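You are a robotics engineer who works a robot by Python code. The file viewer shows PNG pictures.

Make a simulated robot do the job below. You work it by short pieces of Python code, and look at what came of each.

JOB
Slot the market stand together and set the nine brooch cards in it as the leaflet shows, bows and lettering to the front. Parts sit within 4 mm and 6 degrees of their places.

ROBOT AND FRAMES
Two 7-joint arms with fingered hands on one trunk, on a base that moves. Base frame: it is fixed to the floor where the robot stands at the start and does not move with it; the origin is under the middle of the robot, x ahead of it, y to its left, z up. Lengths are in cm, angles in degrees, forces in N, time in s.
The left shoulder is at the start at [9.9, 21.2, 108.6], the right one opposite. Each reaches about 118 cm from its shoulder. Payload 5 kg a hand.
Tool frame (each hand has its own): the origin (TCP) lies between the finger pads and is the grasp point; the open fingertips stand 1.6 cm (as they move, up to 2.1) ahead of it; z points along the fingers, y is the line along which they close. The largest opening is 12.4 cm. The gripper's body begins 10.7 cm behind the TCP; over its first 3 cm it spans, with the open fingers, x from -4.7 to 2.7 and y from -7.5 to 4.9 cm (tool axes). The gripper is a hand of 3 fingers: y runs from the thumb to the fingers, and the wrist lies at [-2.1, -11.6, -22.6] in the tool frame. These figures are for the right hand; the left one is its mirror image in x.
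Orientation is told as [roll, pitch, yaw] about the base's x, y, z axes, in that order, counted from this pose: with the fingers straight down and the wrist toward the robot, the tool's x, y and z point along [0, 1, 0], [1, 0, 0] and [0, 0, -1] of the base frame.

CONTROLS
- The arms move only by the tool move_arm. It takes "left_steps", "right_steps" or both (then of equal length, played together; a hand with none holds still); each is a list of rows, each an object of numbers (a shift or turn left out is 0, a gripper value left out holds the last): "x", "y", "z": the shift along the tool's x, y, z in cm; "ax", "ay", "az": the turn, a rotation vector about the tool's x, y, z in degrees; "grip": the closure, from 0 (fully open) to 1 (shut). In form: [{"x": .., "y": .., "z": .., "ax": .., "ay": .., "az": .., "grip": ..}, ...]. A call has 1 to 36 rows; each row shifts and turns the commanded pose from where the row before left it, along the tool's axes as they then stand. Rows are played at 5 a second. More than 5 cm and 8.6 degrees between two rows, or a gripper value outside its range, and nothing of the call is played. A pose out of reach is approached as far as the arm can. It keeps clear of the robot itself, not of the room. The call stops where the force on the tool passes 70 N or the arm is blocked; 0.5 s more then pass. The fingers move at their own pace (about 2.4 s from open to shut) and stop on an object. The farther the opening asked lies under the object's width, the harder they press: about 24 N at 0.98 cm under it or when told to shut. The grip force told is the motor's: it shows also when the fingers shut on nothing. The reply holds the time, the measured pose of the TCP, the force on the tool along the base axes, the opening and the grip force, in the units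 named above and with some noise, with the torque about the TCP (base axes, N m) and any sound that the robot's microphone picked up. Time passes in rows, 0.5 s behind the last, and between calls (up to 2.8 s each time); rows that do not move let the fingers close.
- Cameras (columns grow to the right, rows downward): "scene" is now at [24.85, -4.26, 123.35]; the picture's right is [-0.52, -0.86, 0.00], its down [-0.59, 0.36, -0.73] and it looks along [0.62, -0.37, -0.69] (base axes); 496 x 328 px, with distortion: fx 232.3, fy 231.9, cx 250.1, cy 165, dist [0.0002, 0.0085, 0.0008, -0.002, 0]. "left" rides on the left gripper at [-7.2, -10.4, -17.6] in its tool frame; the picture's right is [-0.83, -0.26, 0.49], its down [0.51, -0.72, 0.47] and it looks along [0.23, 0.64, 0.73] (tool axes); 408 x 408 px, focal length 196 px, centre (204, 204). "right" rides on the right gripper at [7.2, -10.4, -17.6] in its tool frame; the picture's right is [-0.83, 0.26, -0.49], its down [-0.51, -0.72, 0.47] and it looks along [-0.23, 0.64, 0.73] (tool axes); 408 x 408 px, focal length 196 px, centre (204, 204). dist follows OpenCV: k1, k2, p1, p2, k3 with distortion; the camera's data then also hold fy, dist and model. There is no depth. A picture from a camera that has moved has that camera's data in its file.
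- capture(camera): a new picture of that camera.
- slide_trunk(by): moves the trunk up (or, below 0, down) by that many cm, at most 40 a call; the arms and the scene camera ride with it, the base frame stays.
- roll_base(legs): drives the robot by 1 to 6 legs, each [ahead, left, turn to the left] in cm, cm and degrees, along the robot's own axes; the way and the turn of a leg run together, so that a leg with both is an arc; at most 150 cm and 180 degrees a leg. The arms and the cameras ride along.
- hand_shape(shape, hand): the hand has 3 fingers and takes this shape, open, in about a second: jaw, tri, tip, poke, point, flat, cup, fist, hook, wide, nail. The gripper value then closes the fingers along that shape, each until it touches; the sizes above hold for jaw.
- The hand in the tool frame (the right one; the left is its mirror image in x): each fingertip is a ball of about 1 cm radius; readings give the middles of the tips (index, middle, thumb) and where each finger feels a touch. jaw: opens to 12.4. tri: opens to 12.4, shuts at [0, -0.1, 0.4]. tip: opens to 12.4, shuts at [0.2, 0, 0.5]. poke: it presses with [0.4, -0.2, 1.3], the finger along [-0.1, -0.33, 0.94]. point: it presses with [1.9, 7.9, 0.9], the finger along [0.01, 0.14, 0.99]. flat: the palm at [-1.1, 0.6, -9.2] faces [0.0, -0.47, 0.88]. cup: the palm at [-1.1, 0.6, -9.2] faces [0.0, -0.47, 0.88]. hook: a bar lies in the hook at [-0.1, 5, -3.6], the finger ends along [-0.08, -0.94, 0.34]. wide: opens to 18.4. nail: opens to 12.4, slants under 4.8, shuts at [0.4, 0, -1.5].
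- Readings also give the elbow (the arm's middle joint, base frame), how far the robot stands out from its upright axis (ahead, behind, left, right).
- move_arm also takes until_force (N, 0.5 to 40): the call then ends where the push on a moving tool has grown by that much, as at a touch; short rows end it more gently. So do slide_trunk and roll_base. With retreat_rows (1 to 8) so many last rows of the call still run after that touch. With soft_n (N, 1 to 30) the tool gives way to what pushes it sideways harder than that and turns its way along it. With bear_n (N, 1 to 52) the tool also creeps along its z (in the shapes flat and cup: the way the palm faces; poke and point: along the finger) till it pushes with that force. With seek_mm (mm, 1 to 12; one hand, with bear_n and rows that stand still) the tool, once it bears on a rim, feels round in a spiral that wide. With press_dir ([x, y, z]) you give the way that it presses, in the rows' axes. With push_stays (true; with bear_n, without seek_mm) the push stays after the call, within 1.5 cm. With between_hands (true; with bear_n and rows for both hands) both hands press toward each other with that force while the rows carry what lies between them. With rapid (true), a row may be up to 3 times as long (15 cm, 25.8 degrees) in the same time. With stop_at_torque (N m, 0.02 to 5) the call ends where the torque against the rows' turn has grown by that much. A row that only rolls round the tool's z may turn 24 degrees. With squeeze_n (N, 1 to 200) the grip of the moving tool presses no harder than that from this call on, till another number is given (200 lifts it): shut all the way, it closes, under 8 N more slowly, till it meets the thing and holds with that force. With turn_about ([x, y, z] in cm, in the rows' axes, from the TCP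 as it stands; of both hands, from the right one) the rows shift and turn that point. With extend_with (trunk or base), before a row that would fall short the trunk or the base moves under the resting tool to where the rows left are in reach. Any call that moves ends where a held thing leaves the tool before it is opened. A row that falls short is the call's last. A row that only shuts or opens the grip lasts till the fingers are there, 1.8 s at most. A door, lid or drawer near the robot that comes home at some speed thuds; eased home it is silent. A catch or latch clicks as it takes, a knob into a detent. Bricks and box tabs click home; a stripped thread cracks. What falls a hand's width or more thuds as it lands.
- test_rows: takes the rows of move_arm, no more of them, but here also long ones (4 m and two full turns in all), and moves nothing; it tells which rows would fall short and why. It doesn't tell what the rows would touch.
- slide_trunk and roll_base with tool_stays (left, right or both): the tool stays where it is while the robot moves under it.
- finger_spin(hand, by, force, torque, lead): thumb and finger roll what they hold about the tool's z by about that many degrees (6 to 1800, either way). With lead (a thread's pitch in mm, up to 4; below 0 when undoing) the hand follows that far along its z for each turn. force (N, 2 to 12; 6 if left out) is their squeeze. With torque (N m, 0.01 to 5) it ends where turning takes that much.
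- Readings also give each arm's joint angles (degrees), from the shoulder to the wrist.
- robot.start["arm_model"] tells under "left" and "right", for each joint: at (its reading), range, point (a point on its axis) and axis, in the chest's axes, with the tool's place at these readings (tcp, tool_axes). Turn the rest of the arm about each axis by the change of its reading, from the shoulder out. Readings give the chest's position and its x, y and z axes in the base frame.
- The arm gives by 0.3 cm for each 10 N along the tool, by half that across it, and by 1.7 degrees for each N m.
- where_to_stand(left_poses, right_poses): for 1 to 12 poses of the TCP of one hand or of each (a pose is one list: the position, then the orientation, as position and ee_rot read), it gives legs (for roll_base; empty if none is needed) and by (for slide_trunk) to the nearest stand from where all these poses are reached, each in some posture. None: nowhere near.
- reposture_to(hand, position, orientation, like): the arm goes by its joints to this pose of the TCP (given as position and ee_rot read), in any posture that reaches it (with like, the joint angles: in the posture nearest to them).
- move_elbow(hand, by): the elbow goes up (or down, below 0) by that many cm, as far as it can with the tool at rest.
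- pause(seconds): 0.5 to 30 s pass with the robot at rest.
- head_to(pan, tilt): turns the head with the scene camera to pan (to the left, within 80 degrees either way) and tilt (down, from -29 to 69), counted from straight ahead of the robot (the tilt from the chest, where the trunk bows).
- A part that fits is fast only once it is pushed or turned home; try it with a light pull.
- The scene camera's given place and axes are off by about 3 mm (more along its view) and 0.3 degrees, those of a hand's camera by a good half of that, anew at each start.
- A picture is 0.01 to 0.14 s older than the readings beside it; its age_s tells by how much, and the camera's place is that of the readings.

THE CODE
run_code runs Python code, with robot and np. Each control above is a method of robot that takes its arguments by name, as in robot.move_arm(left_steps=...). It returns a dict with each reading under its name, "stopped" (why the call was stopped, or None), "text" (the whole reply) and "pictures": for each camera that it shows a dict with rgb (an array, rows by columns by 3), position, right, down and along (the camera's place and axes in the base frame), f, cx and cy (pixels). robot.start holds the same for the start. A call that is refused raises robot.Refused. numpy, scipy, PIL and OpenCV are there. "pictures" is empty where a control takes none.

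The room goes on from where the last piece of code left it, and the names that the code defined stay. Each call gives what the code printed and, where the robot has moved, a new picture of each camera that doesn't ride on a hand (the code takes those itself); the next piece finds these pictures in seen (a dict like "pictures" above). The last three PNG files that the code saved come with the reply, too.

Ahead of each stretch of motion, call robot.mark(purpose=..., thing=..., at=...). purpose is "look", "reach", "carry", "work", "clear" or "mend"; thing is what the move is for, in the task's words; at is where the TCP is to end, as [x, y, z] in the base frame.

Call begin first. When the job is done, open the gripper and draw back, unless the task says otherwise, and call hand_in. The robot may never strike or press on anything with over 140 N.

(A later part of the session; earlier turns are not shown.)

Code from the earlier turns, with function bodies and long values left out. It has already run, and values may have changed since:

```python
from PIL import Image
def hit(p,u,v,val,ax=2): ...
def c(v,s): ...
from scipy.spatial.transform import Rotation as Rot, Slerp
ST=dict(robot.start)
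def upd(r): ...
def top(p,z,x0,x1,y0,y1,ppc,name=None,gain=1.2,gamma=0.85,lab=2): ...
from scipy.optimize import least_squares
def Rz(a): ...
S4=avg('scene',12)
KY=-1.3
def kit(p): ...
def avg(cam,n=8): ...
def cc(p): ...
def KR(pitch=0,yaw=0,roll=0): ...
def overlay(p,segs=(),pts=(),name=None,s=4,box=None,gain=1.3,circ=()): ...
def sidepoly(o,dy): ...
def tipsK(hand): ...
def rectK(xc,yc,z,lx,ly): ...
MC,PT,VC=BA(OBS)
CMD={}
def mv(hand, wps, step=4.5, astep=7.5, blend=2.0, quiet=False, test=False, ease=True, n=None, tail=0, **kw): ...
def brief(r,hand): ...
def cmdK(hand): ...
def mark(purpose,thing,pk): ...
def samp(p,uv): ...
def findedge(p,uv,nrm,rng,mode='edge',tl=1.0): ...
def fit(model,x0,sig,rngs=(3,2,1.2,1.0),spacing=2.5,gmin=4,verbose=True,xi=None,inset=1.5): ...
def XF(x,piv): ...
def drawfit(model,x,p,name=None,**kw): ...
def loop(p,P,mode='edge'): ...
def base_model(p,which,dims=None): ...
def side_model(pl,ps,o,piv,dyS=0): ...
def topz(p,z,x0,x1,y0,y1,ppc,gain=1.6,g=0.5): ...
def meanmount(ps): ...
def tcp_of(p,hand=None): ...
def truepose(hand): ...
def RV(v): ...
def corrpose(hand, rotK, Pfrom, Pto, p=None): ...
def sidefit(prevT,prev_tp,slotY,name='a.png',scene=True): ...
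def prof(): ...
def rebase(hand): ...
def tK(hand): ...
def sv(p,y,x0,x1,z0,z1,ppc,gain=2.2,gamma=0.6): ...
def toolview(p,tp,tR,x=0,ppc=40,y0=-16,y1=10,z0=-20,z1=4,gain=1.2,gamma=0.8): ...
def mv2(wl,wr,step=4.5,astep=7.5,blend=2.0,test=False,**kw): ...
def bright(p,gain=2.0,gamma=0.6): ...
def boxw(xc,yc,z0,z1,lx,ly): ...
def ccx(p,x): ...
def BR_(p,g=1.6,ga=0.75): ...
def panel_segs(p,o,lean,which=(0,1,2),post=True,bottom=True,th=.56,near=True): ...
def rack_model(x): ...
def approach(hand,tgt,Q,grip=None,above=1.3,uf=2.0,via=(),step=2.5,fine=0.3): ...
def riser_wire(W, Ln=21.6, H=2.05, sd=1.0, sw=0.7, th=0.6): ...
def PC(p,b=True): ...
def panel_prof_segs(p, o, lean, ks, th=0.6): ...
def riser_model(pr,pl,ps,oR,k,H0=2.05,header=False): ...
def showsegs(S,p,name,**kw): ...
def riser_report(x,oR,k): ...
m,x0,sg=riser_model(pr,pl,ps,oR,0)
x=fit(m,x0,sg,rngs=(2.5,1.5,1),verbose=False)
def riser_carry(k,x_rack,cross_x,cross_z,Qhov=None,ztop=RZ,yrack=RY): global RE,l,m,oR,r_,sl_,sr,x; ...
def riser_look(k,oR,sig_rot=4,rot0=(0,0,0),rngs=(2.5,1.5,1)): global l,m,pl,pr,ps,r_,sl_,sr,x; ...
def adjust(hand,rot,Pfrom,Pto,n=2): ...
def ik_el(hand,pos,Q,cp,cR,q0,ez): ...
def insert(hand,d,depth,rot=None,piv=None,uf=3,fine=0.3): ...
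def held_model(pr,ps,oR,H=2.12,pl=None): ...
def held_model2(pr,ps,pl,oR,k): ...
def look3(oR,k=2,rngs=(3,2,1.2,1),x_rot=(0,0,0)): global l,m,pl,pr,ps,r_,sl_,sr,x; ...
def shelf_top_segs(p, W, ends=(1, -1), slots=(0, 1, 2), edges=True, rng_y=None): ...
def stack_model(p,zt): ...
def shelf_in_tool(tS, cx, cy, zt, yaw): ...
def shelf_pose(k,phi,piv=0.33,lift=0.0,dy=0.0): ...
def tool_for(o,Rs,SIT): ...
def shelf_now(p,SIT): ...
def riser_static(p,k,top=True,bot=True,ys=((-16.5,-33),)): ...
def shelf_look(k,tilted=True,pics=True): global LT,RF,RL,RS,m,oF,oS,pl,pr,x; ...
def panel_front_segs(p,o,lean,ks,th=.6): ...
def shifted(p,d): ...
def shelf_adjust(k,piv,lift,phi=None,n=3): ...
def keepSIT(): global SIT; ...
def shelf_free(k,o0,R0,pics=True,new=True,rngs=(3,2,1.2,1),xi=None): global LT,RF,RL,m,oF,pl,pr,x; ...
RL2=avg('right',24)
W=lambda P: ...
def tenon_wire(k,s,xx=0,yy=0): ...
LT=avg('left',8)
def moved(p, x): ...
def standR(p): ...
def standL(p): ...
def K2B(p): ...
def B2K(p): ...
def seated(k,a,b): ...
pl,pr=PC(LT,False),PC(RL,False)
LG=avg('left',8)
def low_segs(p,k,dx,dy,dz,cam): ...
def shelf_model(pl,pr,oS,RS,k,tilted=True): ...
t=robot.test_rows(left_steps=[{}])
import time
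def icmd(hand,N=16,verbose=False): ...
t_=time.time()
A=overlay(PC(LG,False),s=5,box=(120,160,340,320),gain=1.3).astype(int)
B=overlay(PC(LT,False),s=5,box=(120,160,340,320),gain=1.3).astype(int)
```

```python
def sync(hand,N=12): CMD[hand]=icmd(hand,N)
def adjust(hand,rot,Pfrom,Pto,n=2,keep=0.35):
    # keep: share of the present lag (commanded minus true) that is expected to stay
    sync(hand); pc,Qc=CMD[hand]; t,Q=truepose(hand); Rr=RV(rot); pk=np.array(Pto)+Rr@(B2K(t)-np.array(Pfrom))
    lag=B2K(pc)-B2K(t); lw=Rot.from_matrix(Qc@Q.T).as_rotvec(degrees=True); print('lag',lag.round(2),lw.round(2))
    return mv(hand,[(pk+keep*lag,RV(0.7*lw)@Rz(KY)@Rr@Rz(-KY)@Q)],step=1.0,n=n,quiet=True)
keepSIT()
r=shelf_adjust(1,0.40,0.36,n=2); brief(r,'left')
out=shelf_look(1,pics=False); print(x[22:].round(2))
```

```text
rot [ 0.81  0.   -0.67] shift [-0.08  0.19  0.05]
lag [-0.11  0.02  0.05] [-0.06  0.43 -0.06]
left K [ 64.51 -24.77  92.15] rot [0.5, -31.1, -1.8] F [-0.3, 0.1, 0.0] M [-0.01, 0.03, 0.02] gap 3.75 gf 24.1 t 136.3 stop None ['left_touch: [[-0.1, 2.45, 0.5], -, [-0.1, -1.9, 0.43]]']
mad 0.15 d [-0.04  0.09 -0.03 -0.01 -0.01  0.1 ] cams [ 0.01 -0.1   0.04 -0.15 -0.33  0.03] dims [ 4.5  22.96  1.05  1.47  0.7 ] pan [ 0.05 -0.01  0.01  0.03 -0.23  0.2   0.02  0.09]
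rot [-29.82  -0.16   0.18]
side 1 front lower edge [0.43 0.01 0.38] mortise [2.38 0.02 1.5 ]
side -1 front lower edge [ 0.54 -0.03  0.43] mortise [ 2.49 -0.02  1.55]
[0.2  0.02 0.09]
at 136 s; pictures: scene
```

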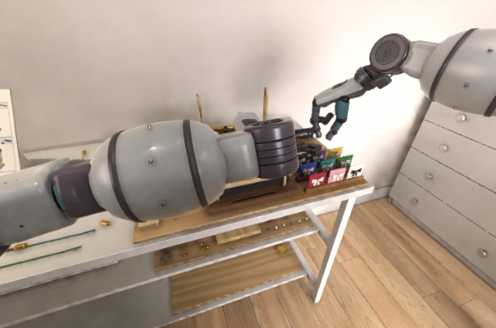

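```python
keepSIT()
mark('carry','shelf',tK('left')+[-0.05,0,-0.3])
r,dz=insert('left',(-0.07,0.0),0.4,uf=2.0,fine=0.13)
out=shelf_look(1,pics=False); print(x[22:].round(2))
```

```text
left went down 0.31 of 0.4 at [ 64.41 -24.69  91.92] aim [ 64.46 -24.77] F [-0.2, -0.3, 0.2] M [-0.01, 0.01, 0.01] stopped None gap 3.75 []
mad 0.15 d [-0.04  0.02 -0.1   0.14 -0.19 -0.29] cams [ 0.04 -0.02  0.11 -0.15 -0.32  0.03] dims [ 4.47 22.94  1.05  1.46  0.68] pan [ 0.05 -0.02 -0.01  0.02 -0.09  0.21  0.02  0.08]
rot [-29.91   0.03  -0.07]
side 1 front lower edge [0.32 0.02 0.04] mortise [2.27 0.02 1.16]
side -1 front lower edge [ 0.36 -0.01  0.03] mortise [ 2.31 -0.01  1.15]
[0.21 0.02 0.08]
at 138 s; pictures: scene
```

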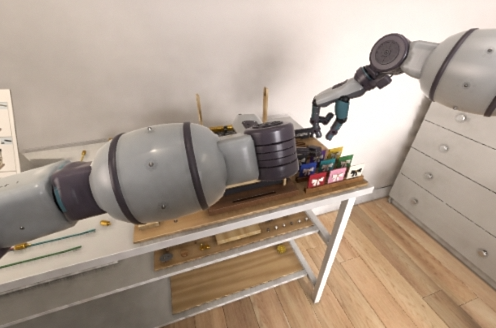

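```python
mark('clear','shelf',tK('left')+[0,0,0.6])
p0,Q0=truepose('left'); d=Q0.T@(Rz(KY)@np.array([-0.03,0,0.3]))
row=dict(x=float(d[0]),y=float(d[1]),z=float(d[2]))
r=upd(robot.move_arm(left_steps=[{'grip':0.617},row,row])); brief(r,'left'); print(r['left_fingertips'],tK('left'))
LT=avg('left',8); RL=avg('right',8)
overlay(PC(LT,False),name='a.png',s=4,box=(120,120,408,360),gain=1.2); overlay(PC(RL,False),name='b.png',s=6,box=(0,20,210,215),gain=1.2);
```

```text
left K [ 64.3  -24.7   92.27] rot [0.3, -31.0, -1.9] F [0.5, 0.0, 0.2] M [-0.02, 0.04, 0.03] gap 4.72 gf 0.0 t 139.6 stop None []
[[0.06, 3.29, 0.49], [1.14, -0.42, -5.81], [0.01, -3.48, 0.27]] [ 64.35072367 -24.77371617  92.35224172]
at 140 s; pictures: scene, a.png, b.png
```

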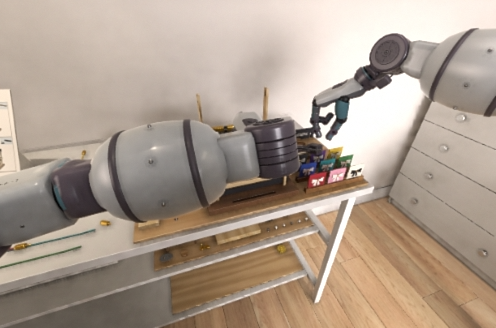

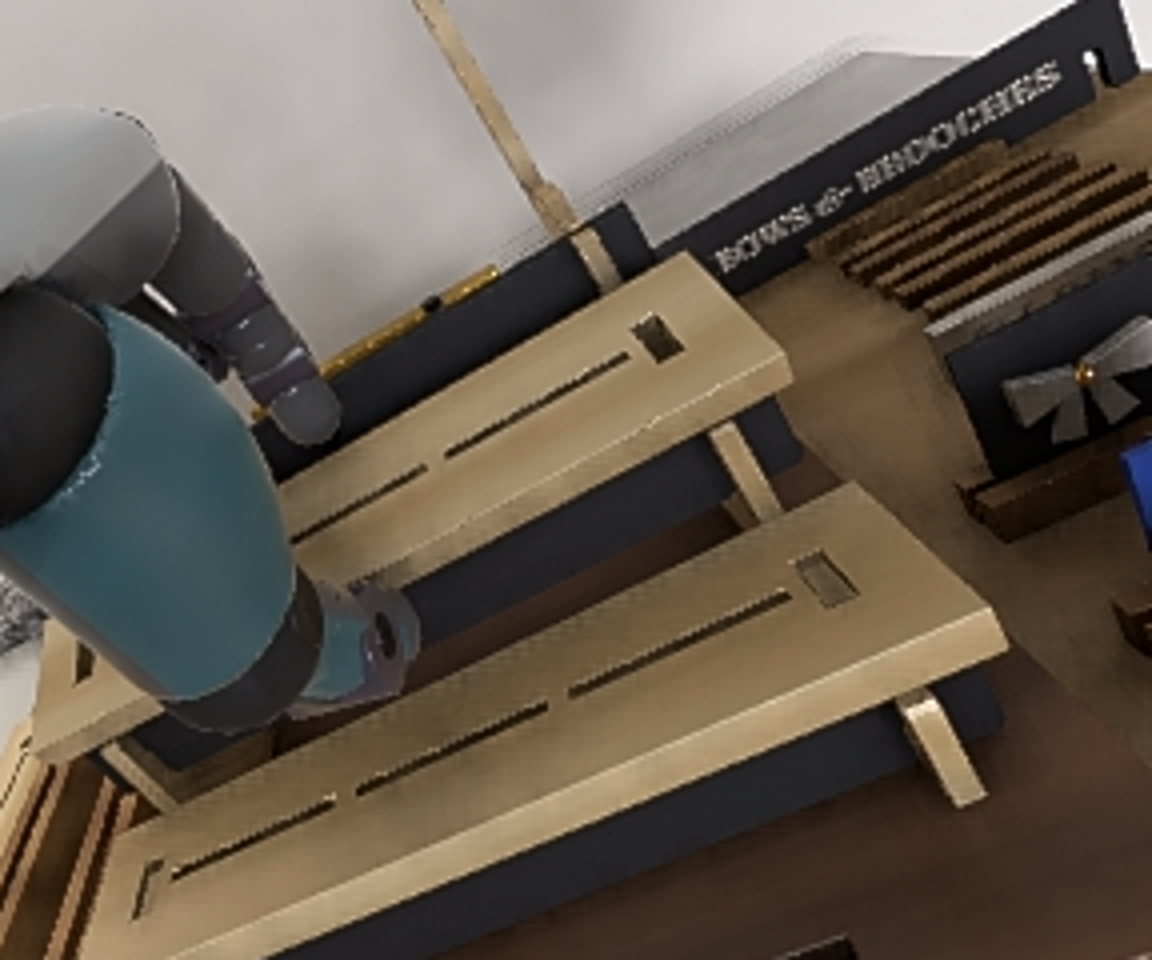

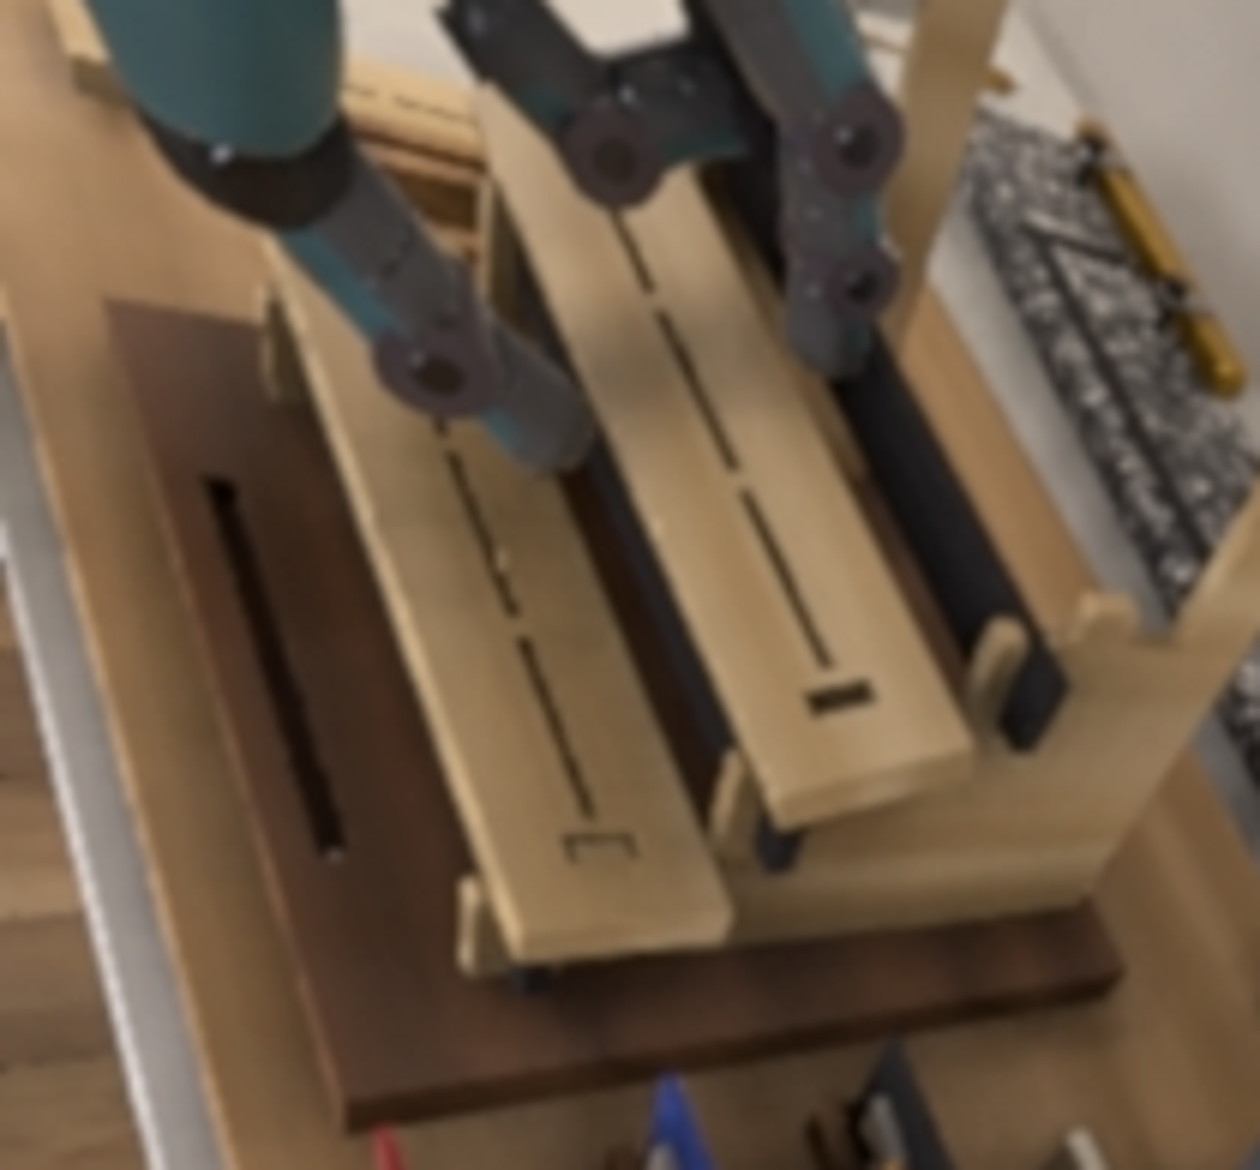

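```python
xc=x[6:12].copy(); o0,R0=shelf_pose(1,20,0.2,0.1); shelf_free(1,o0,R0,new=False,xi=xc,pics=False)
mark('work','shelf',tK('left'))
r=upd(robot.move_arm(left_steps=[{'grip':0.645},{'grip':0.675}])); brief(r,'left'); print(r['left_fingertips'])
LT=avg('left',8); RL=avg('right',8)
overlay(PC(LT,False),name='a.png',s=4,box=(120,120,408,360),gain=1.2); overlay(PC(RL,False),name='b.png',s=6,box=(0,20,210,215),gain=1.2);
```

```text
mad 0.18 d [ 0.09  0.01 -0.1  -0.    1.34 -0.09] cams [-0.03 -0.02  0.11 -0.16 -0.34  0.06] dims [ 4.56 22.95  1.01  1.46  0.69] pan [ 0.05 -0.01 -0.01  0.02 -0.26  0.22  0.02  0.05]
rot [-18.66  -0.    -0.09]
side 1 front lower edge [0.22 0.06 0.04] mortise [2.35 0.05 0.76]
side -1 front lower edge [0.25 0.02 0.04] mortise [2.38 0.02 0.76]
left K [ 64.29 -24.71  92.28] rot [0.3, -31.0, -1.9] F [0.4, 0.0, 0.2] M [0.01, 0.0, 0.04] gap 4.13 gf 0.0 t 140.5 stop None []
[[-0.15, 2.93, 0.51], [1.31, -0.42, -5.71], [0.08, -3.08, 0.35]]
at 140 s; pictures: scene, a.png, b.png
```

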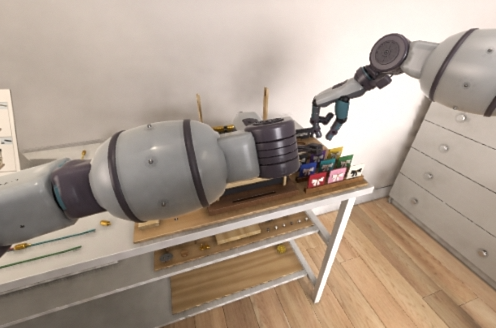

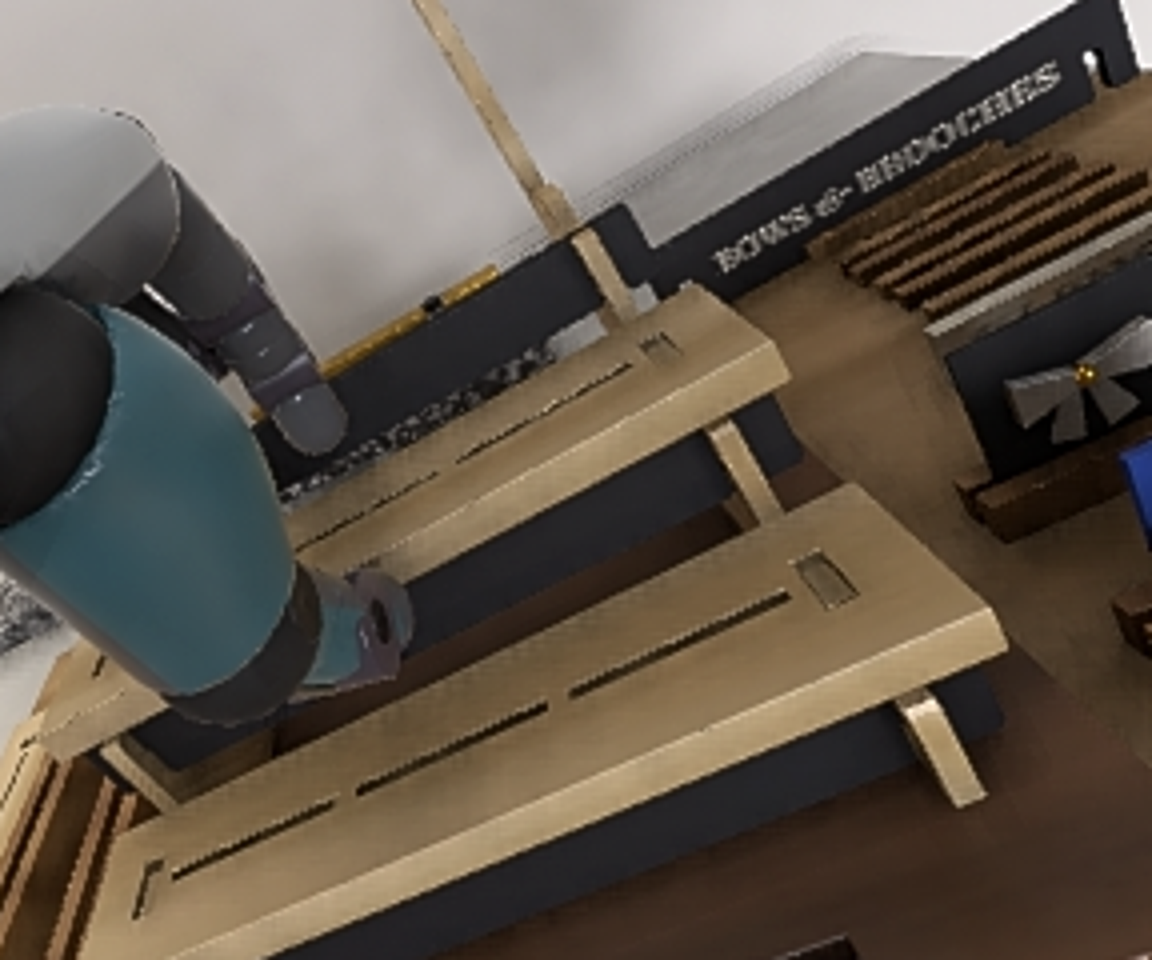

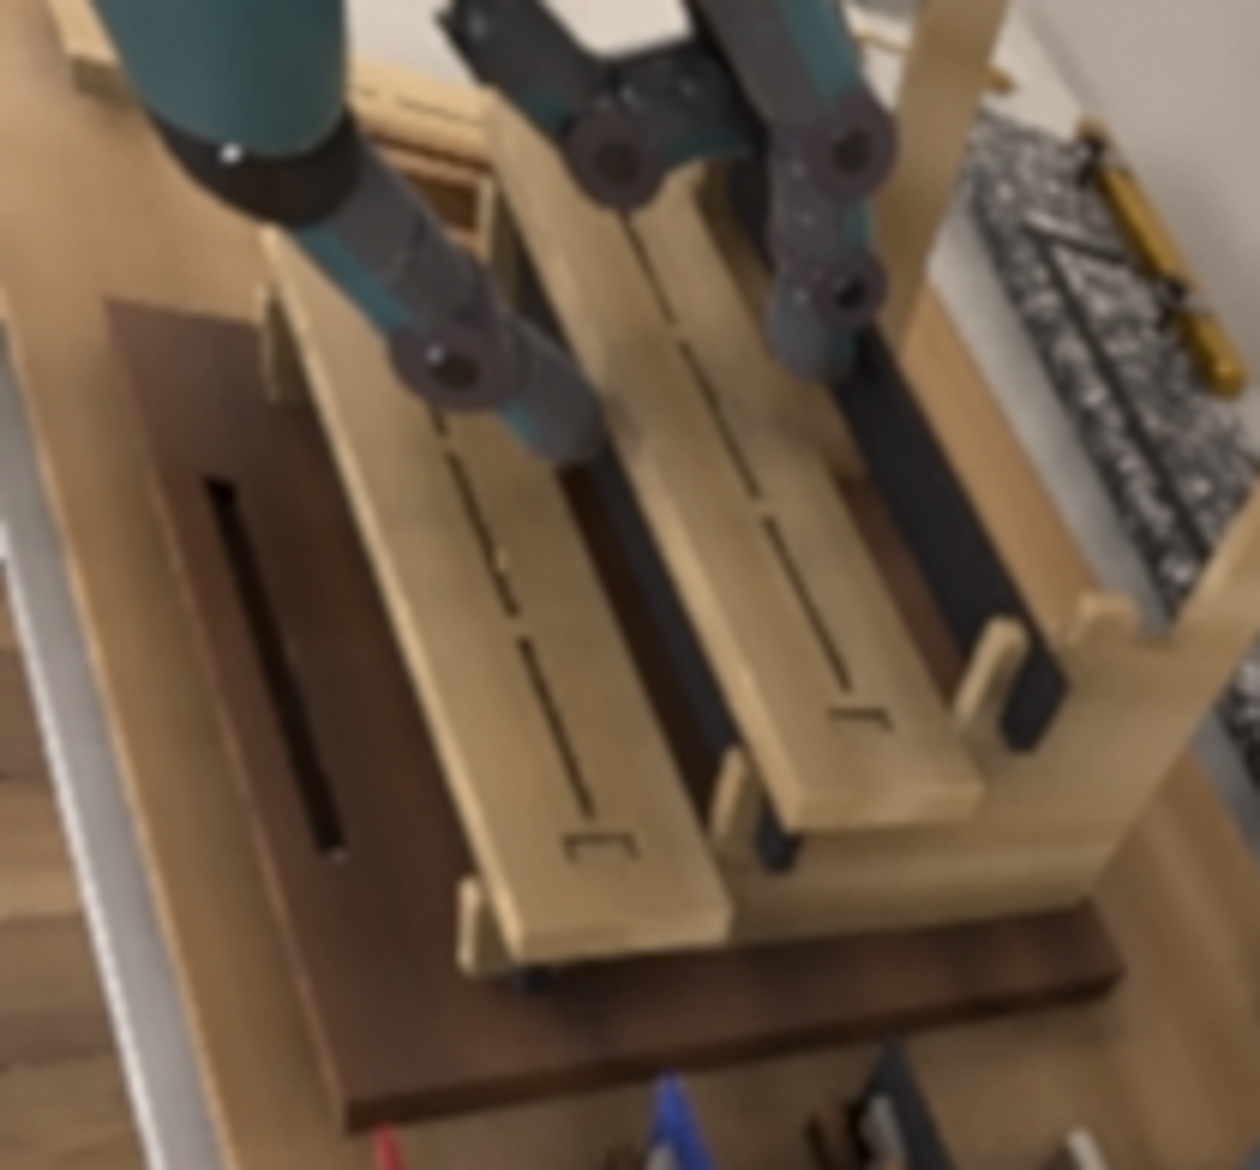

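```python
sync('left'); c0,Qc=cmdK('left')
mark('reach','shelf',(67.2,2.2,85.0))
wps=[(c0+[-0.7,0,1.6],Qc),(c0+[-3.4,3,3.8],KR(-26,-3)),((59,-11,95.5),KR(-20,-14),0.615),((62.5,1,91.5),KR(-7,-55),0.615),((66.9,2.2,87.2),KR(0,-87),0.615),((67.2,2.2,85.0),KR(0,-90),0.615)]
mv('left',wps,step=4.2,astep=8,test=True)
r=mv('left',wps,step=4.2,astep=8)
LS=avg('left',8); p=PC(LS,False); m_=stack_model(p,82.37); xs=fit(m_,[-.11,.13,0],[.3,.3,1.5]); showsegs(m_(xs),p,'a.png',s=4,box=(100,100,408,360)); print(tK('left'),r['left_fingertips']); sync('left'); print(cmdK('left')[0])
```

```text
16 every row is in reach
left fingertips at the last pose, as now bent (base frame): [[67.9, -0.8, 84.5], [69.3, 2.5, 90.7], [68.1, 5.2, 84.7]]
left K [67.26  2.24 85.04] rot [-0.2, -0.2, -91.4] F [-0.2, -0.2, 0.5] M [-0.02, -0.04, -0.01] gap 4.73 gf 0.1 t 144.1 stop None []
n 26 mad px 0.24 x [-0.12 -0.23 -2.1 ] sd [0.3  0.02 0.55]
[67.24084421  2.11607969 84.7768976 ] [[0.04, 3.4, 0.53], [1.31, -0.42, -5.71], [-0.02, -3.48, 0.31]]
[67.2340345   2.1825069  84.93818778]
at 144 s; pictures: scene, a.png
```

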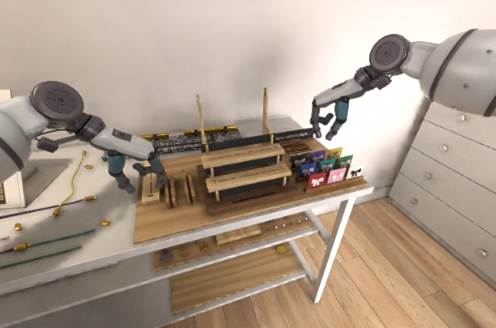

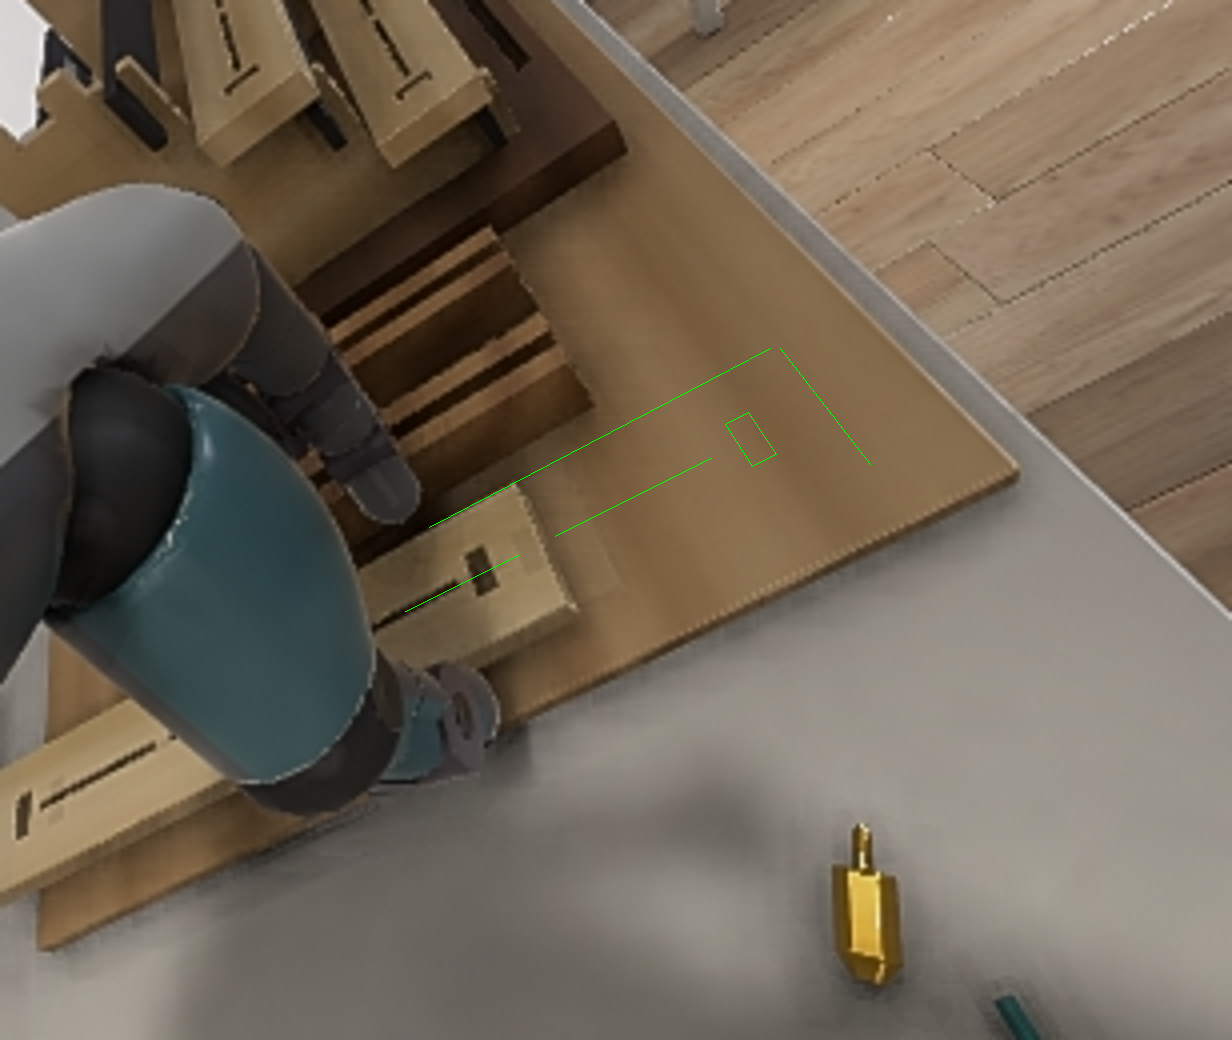

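```python
RN=avg('right',8); S5=avg('scene',4)
A=overlay(PC(RL2,False),s=6,box=(0,0,200,90),gain=1.2); B=overlay(PC(RL,False),s=6,box=(0,0,200,90),gain=1.2); C=overlay(PC(RN,False),s=6,box=(0,0,200,90),gain=1.2)
Image.fromarray(np.vstack([A,B,C])).save('a.png')
overlay(PC(LS,False),s=3,name='b.png',gain=1.2)
Image.fromarray(S5['rgb'][110:250,90:260]).resize((170*7,140*7),Image.BICUBIC).save('c.png')
print(r['text'])
```

```text
time_s: 144.1
left_position: [68.05, 2.19, 85.04]
left_ee_rot: [-0.2, -0.2, -91.4]
left_wrist_force: [-0.2, -0.2, 0.5]
left_moment: [-0.02, -0.04, -0.01]
left_finger_gap: 4.73
left_grasp_force: 0.1
left_shape: tip
left_fingertips: [[0.04, 3.4, 0.53], [1.31, -0.42, -5.71], [-0.02, -3.48, 0.31]]
left_joint angles: [114.5, 37.0, -73.5, 84.6, 107.1, -72.6, -48.2]
left_elbow: [37.15, 42.37, 101.62]
right_position: [65.47, -50.39, 92.23]
right_ee_rot: [0.0, 0.2, 40.5]
right_wrist_force: [-0.4, 0.3, 1.0]
right_moment: [0.01, 0.0, -0.01]
right_finger_gap: 0.88
right_grasp_force: 0.1
right_shape: tip
right_fingertips: [[0.26, 1.45, 0.49], [-1.32, -0.35, -5.67], [0.04, -1.57, 0.36]]
right_joint angles: [-40.9, 107.6, 80.9, 91.3, 109.0, -59.3, -25.5]
right_elbow: [15.11, -70.57, 112.38]
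left joints allow a turn about the tool's z of: [130.0, -210.0]
trunk travel left (down, up): [-27.5, 28.8]
robot x, y, heading: [-12.08, -4.57, 0.2]
stands out: [89.0, 29.7, 56.3, 73.2]
chest position: [-3.96, -4.69, 109.87]
chest axes: [[0.8079, 0.0006, -0.5893], [-0.0009, 1.0, -0.0001], [0.5893, 0.0006, 0.8079]]
head pan, tilt: [-20.1, 35.0]
at 144 s; pictures: a.png, b.png, c.png
```

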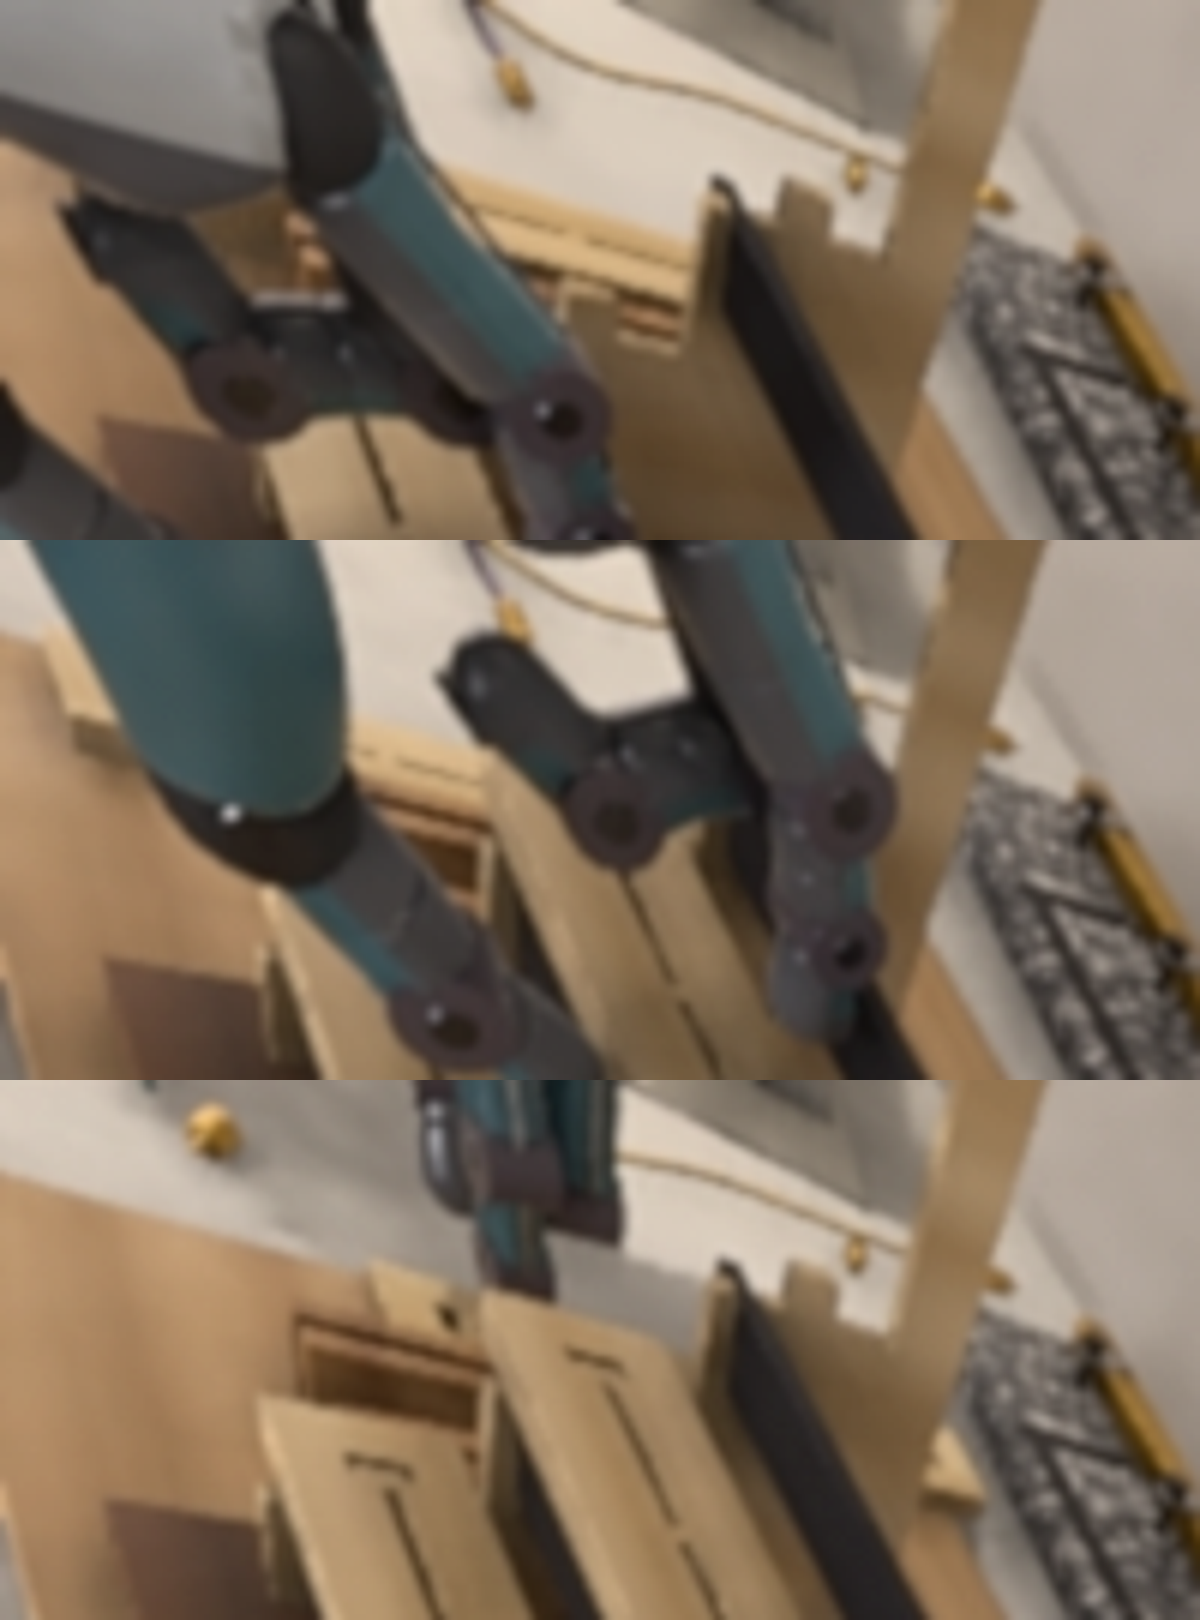

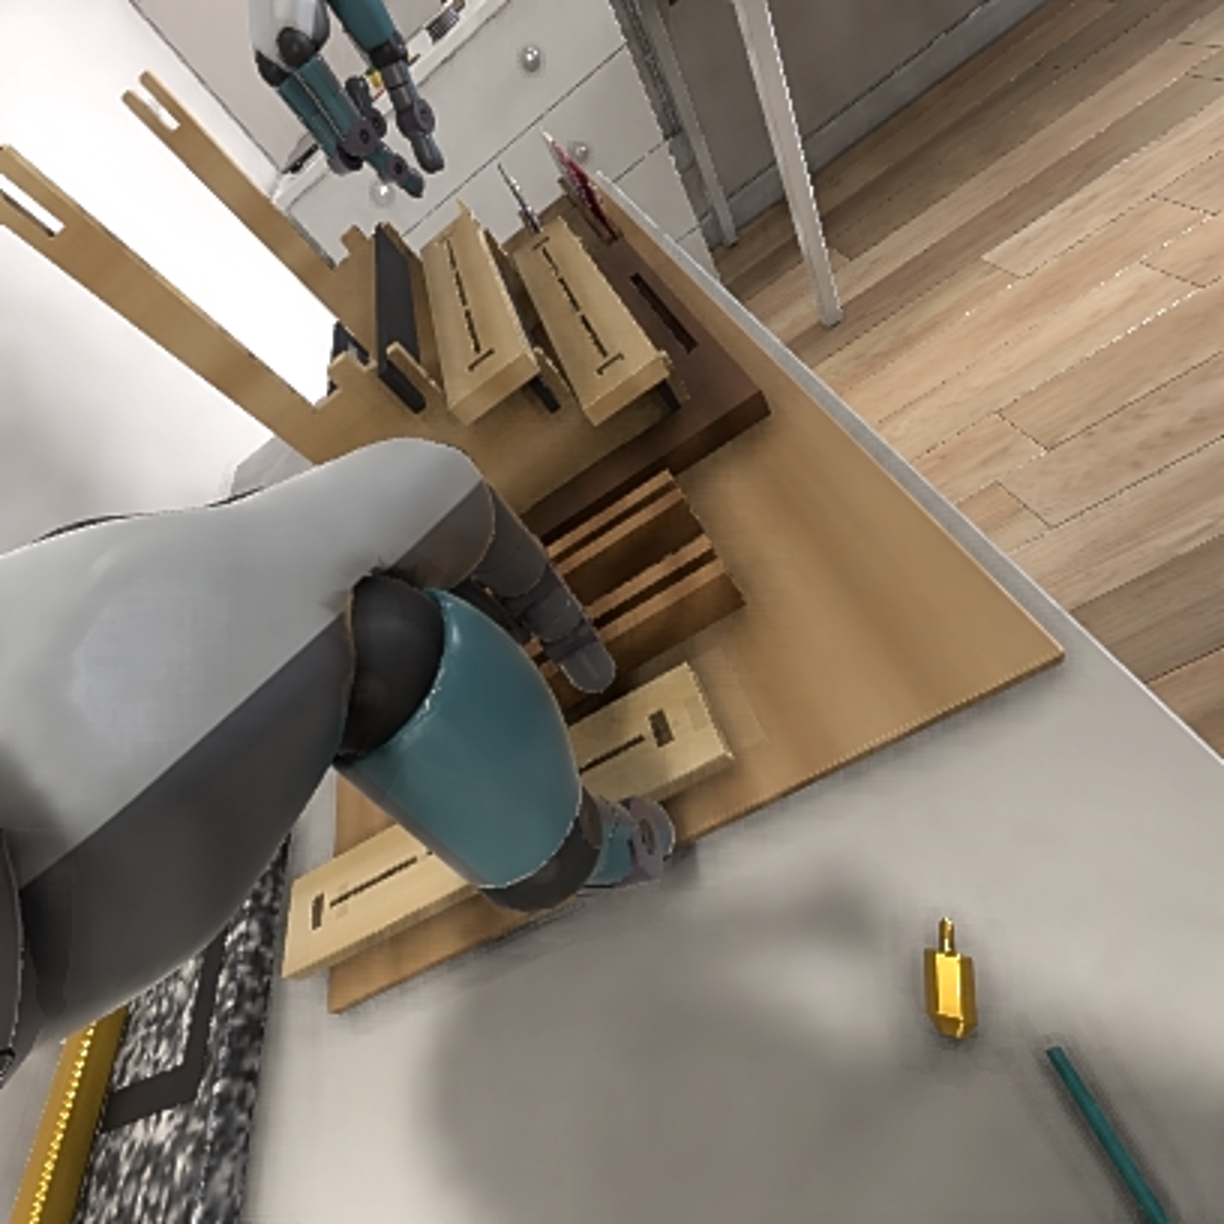

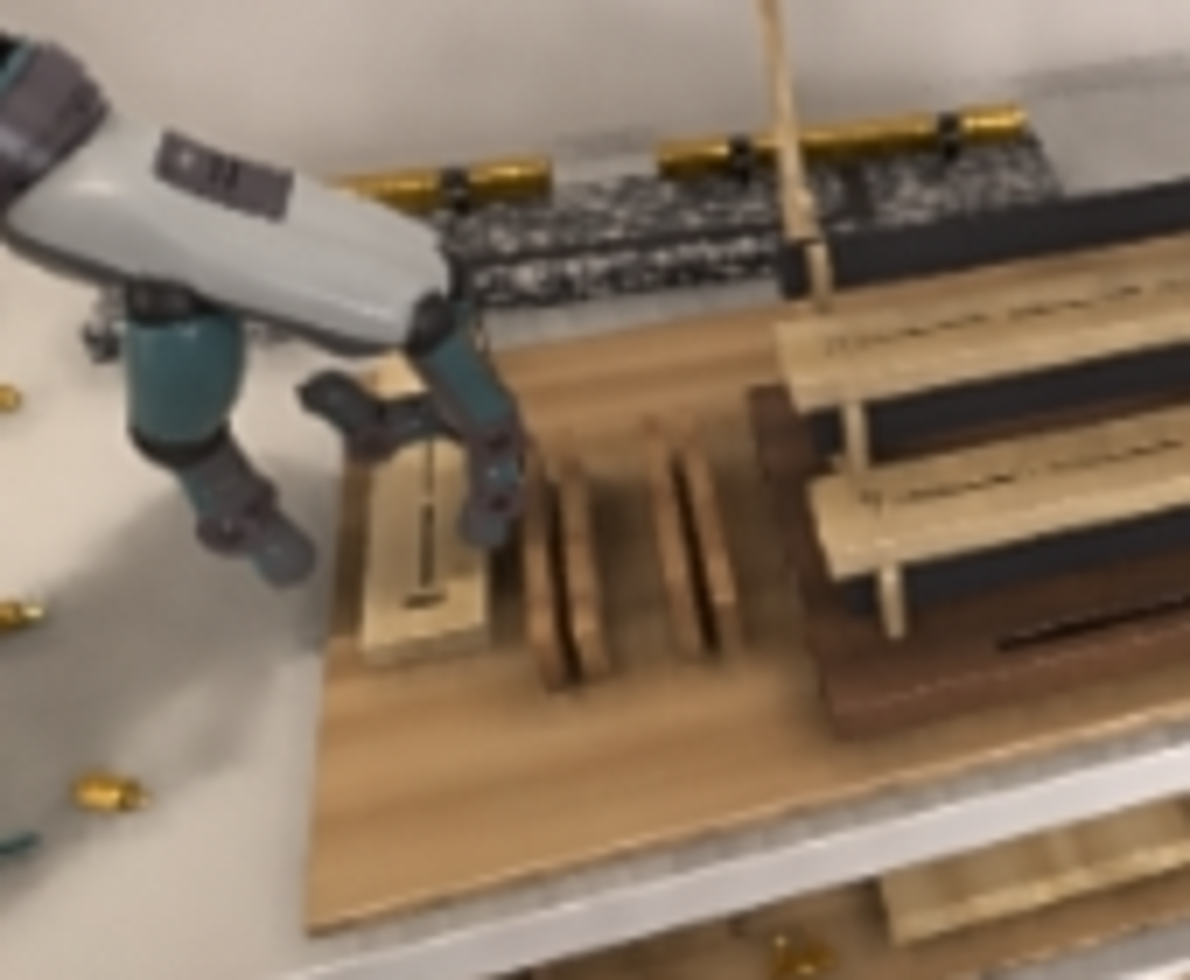

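```python
p=PC(LS,False)
print(hit(p,(688/3,662/3),82.37).round(2),hit(p,(732/3,757/3),82.37).round(2),hit(p,(283/3,966/3),82.37).round(2),hit(p,(290/3,882/3),82.37).round(2))
def lone_model(p,c):
    def m(x):
        T=XF(np.r_[x[0],x[1],x[3],0,0,x[2]],c); W=lambda P:T(np.array(P,float)[...,[1,0,2]]*[-1,1,1]+c)
        return shelf_top_segs(p,W,(1,-1),())+[(p,W((0,6.0,0)),W((0,8.4,0)),'dark'),(p,W((0,-8.4,0)),W((0,-4,0)),'dark'),(p,W((-2.25,11.3,0)),W((-2.25,7,0))),(p,W((-2.25,-11.3,0)),W((-2.25,-5,0))),(p,W((-2.1,11.5,0)),W((2.1,11.5,0))),(p,W((-2.1,-11.5,0)),W((2.1,-11.5,0)))]
    return m
f_=(hit(p,(688/3,662/3),82.37)+hit(p,(732/3,757/3),82.37))/2
c=np.array([f_[0]+11.5,f_[1],82.37]); m_=lone_model(p,c); xs=fit(m_,[0,0,0,0],[.5,.5,2,.1],rngs=(4,3,2,1)); print((c+[xs[0],xs[1],xs[3]]).round(2),xs[2].round(2))
showsegs(m_(xs),p,'a.png',s=6,box=(80,190,280,340))
Image.fromarray(np.vstack([S4['rgb'],S5['rgb']])).resize((496*2,328*4),Image.BICUBIC).save('b.png')
```

```text
Traceback (most recent call last):
  File "code107", line 2, in <module>
    print(hit(p,(688/3,662/3),82.37).round(2),hit(p,(732/3,757/3),82.37).round(2),hit(p,(283/3,966/3),82.37).round(2),hit(p,(290/3,882/3),82.37).round(2))
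          ~~~^^^^^^^^^^^^^^^^^^^^^^^
TypeError: hit() missing 1 required positional argument: 'val'
at 144 s; pictures: none, as the robot has not moved
```

```python
p=PC(LS,False)
H_=lambda u,v:hit(p,u/3,v/3,82.37)
print(H_(688,662).round(2),H_(732,757).round(2),H_(283,966).round(2),H_(290,882).round(2))
def lone_model(p,c):
    def m(x):
        T=XF(np.r_[x[0],x[1],x[3],0,0,x[2]],c); W=lambda P:T(np.array(P,float)[...,[1,0,2]]*[-1,1,1]+c)
        return shelf_top_segs(p,W,(1,-1),())+[(p,W((0,6.0,0)),W((0,8.4,0)),'dark'),(p,W((0,-8.4,0)),W((0,-4,0)),'dark'),(p,W((-2.25,11.3,0)),W((-2.25,7,0))),(p,W((-2.25,-11.3,0)),W((-2.25,-5,0))),(p,W((-2.1,11.5,0)),W((2.1,11.5,0))),(p,W((-2.1,-11.5,0)),W((2.1,-11.5,0)))]
    return m
f_=(H_(688,662)+H_(732,757))/2
c=np.array([f_[0]+11.5,f_[1],82.37]); m_=lone_model(p,c); xs=fit(m_,[0,0,0,0],[.5,.5,2,.1],rngs=(4,3,2,1)); print((c+[xs[0],xs[1],xs[3]]).round(2),xs[2].round(2))
showsegs(m_(xs),p,'a.png',s=6,box=(80,190,280,340))
Image.fromarray(np.vstack([S4['rgb'],S5['rgb']])).resize((496*2,328*4),Image.BICUBIC).save('b.png')
```

```text
[63.86 -0.53 82.37] [63.81  3.89 82.37] [86.67  2.96 82.37] [86.7  -0.82 82.37]
n 88 mad px 0.24 x [ 0.17 -0.42 -0.52 -0.22] sd [0.01 0.02 0.09 0.02]
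[75.51  1.26 82.15] -0.52
at 144 s; pictures: a.png, b.png
```

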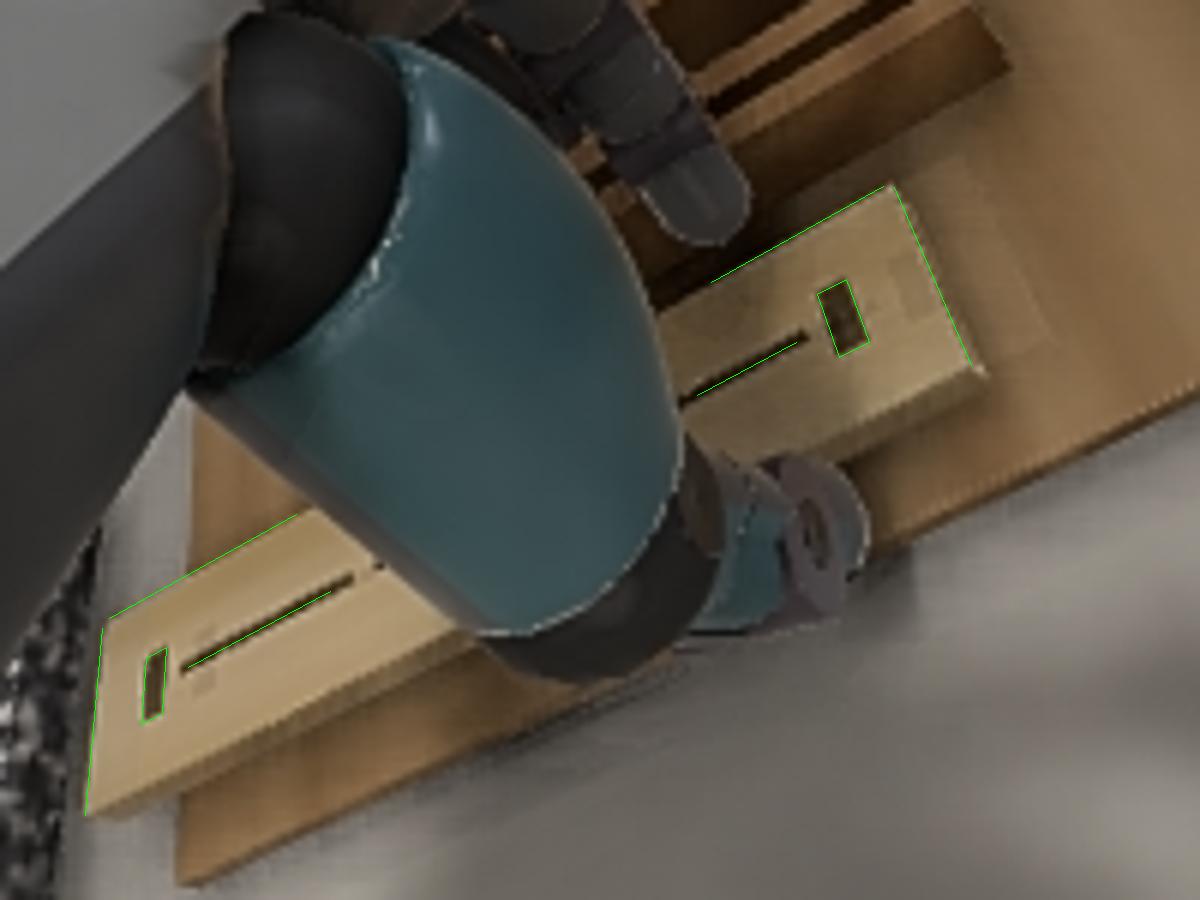

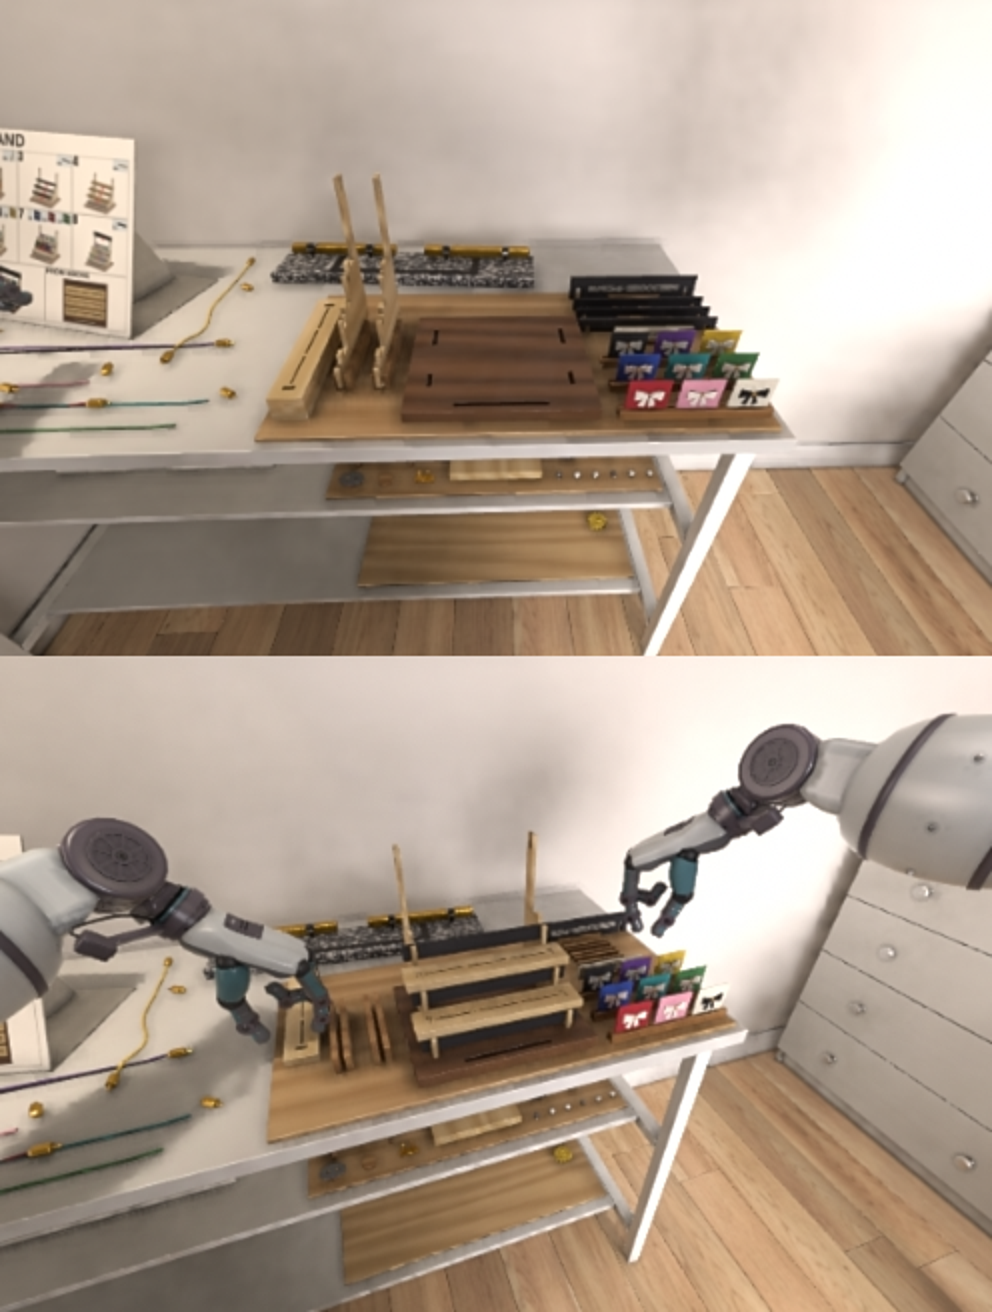

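```python
LS=avg('left',8); p=PC(LS,False); c=np.array([75.5,1.4,82.3]); m_=lone_model(p,c); xs=fit(m_,[0,0,-.5,0],[.5,.5,2,.1],rngs=(4,3,2,1)); print((c+[xs[0],xs[1],xs[3]]).round(2),xs[2].round(2))
showsegs(m_(xs),p,'a.png',s=6,box=(80,190,280,340))
sc=PC(S5,False) if 'scene' in MC else kit(S5)
top(sc,83.6,58,82,-12,8,45,'b.png')
print(list(MC))
```

```text
n 88 mad px 0.25 x [ 0.01 -0.15 -0.5  -0.16] sd [0.01 0.02 0.09 0.02]
[75.51  1.25 82.14] -0.5
['scene', 'left', 'right']
at 144 s; pictures: a.png, b.png
```

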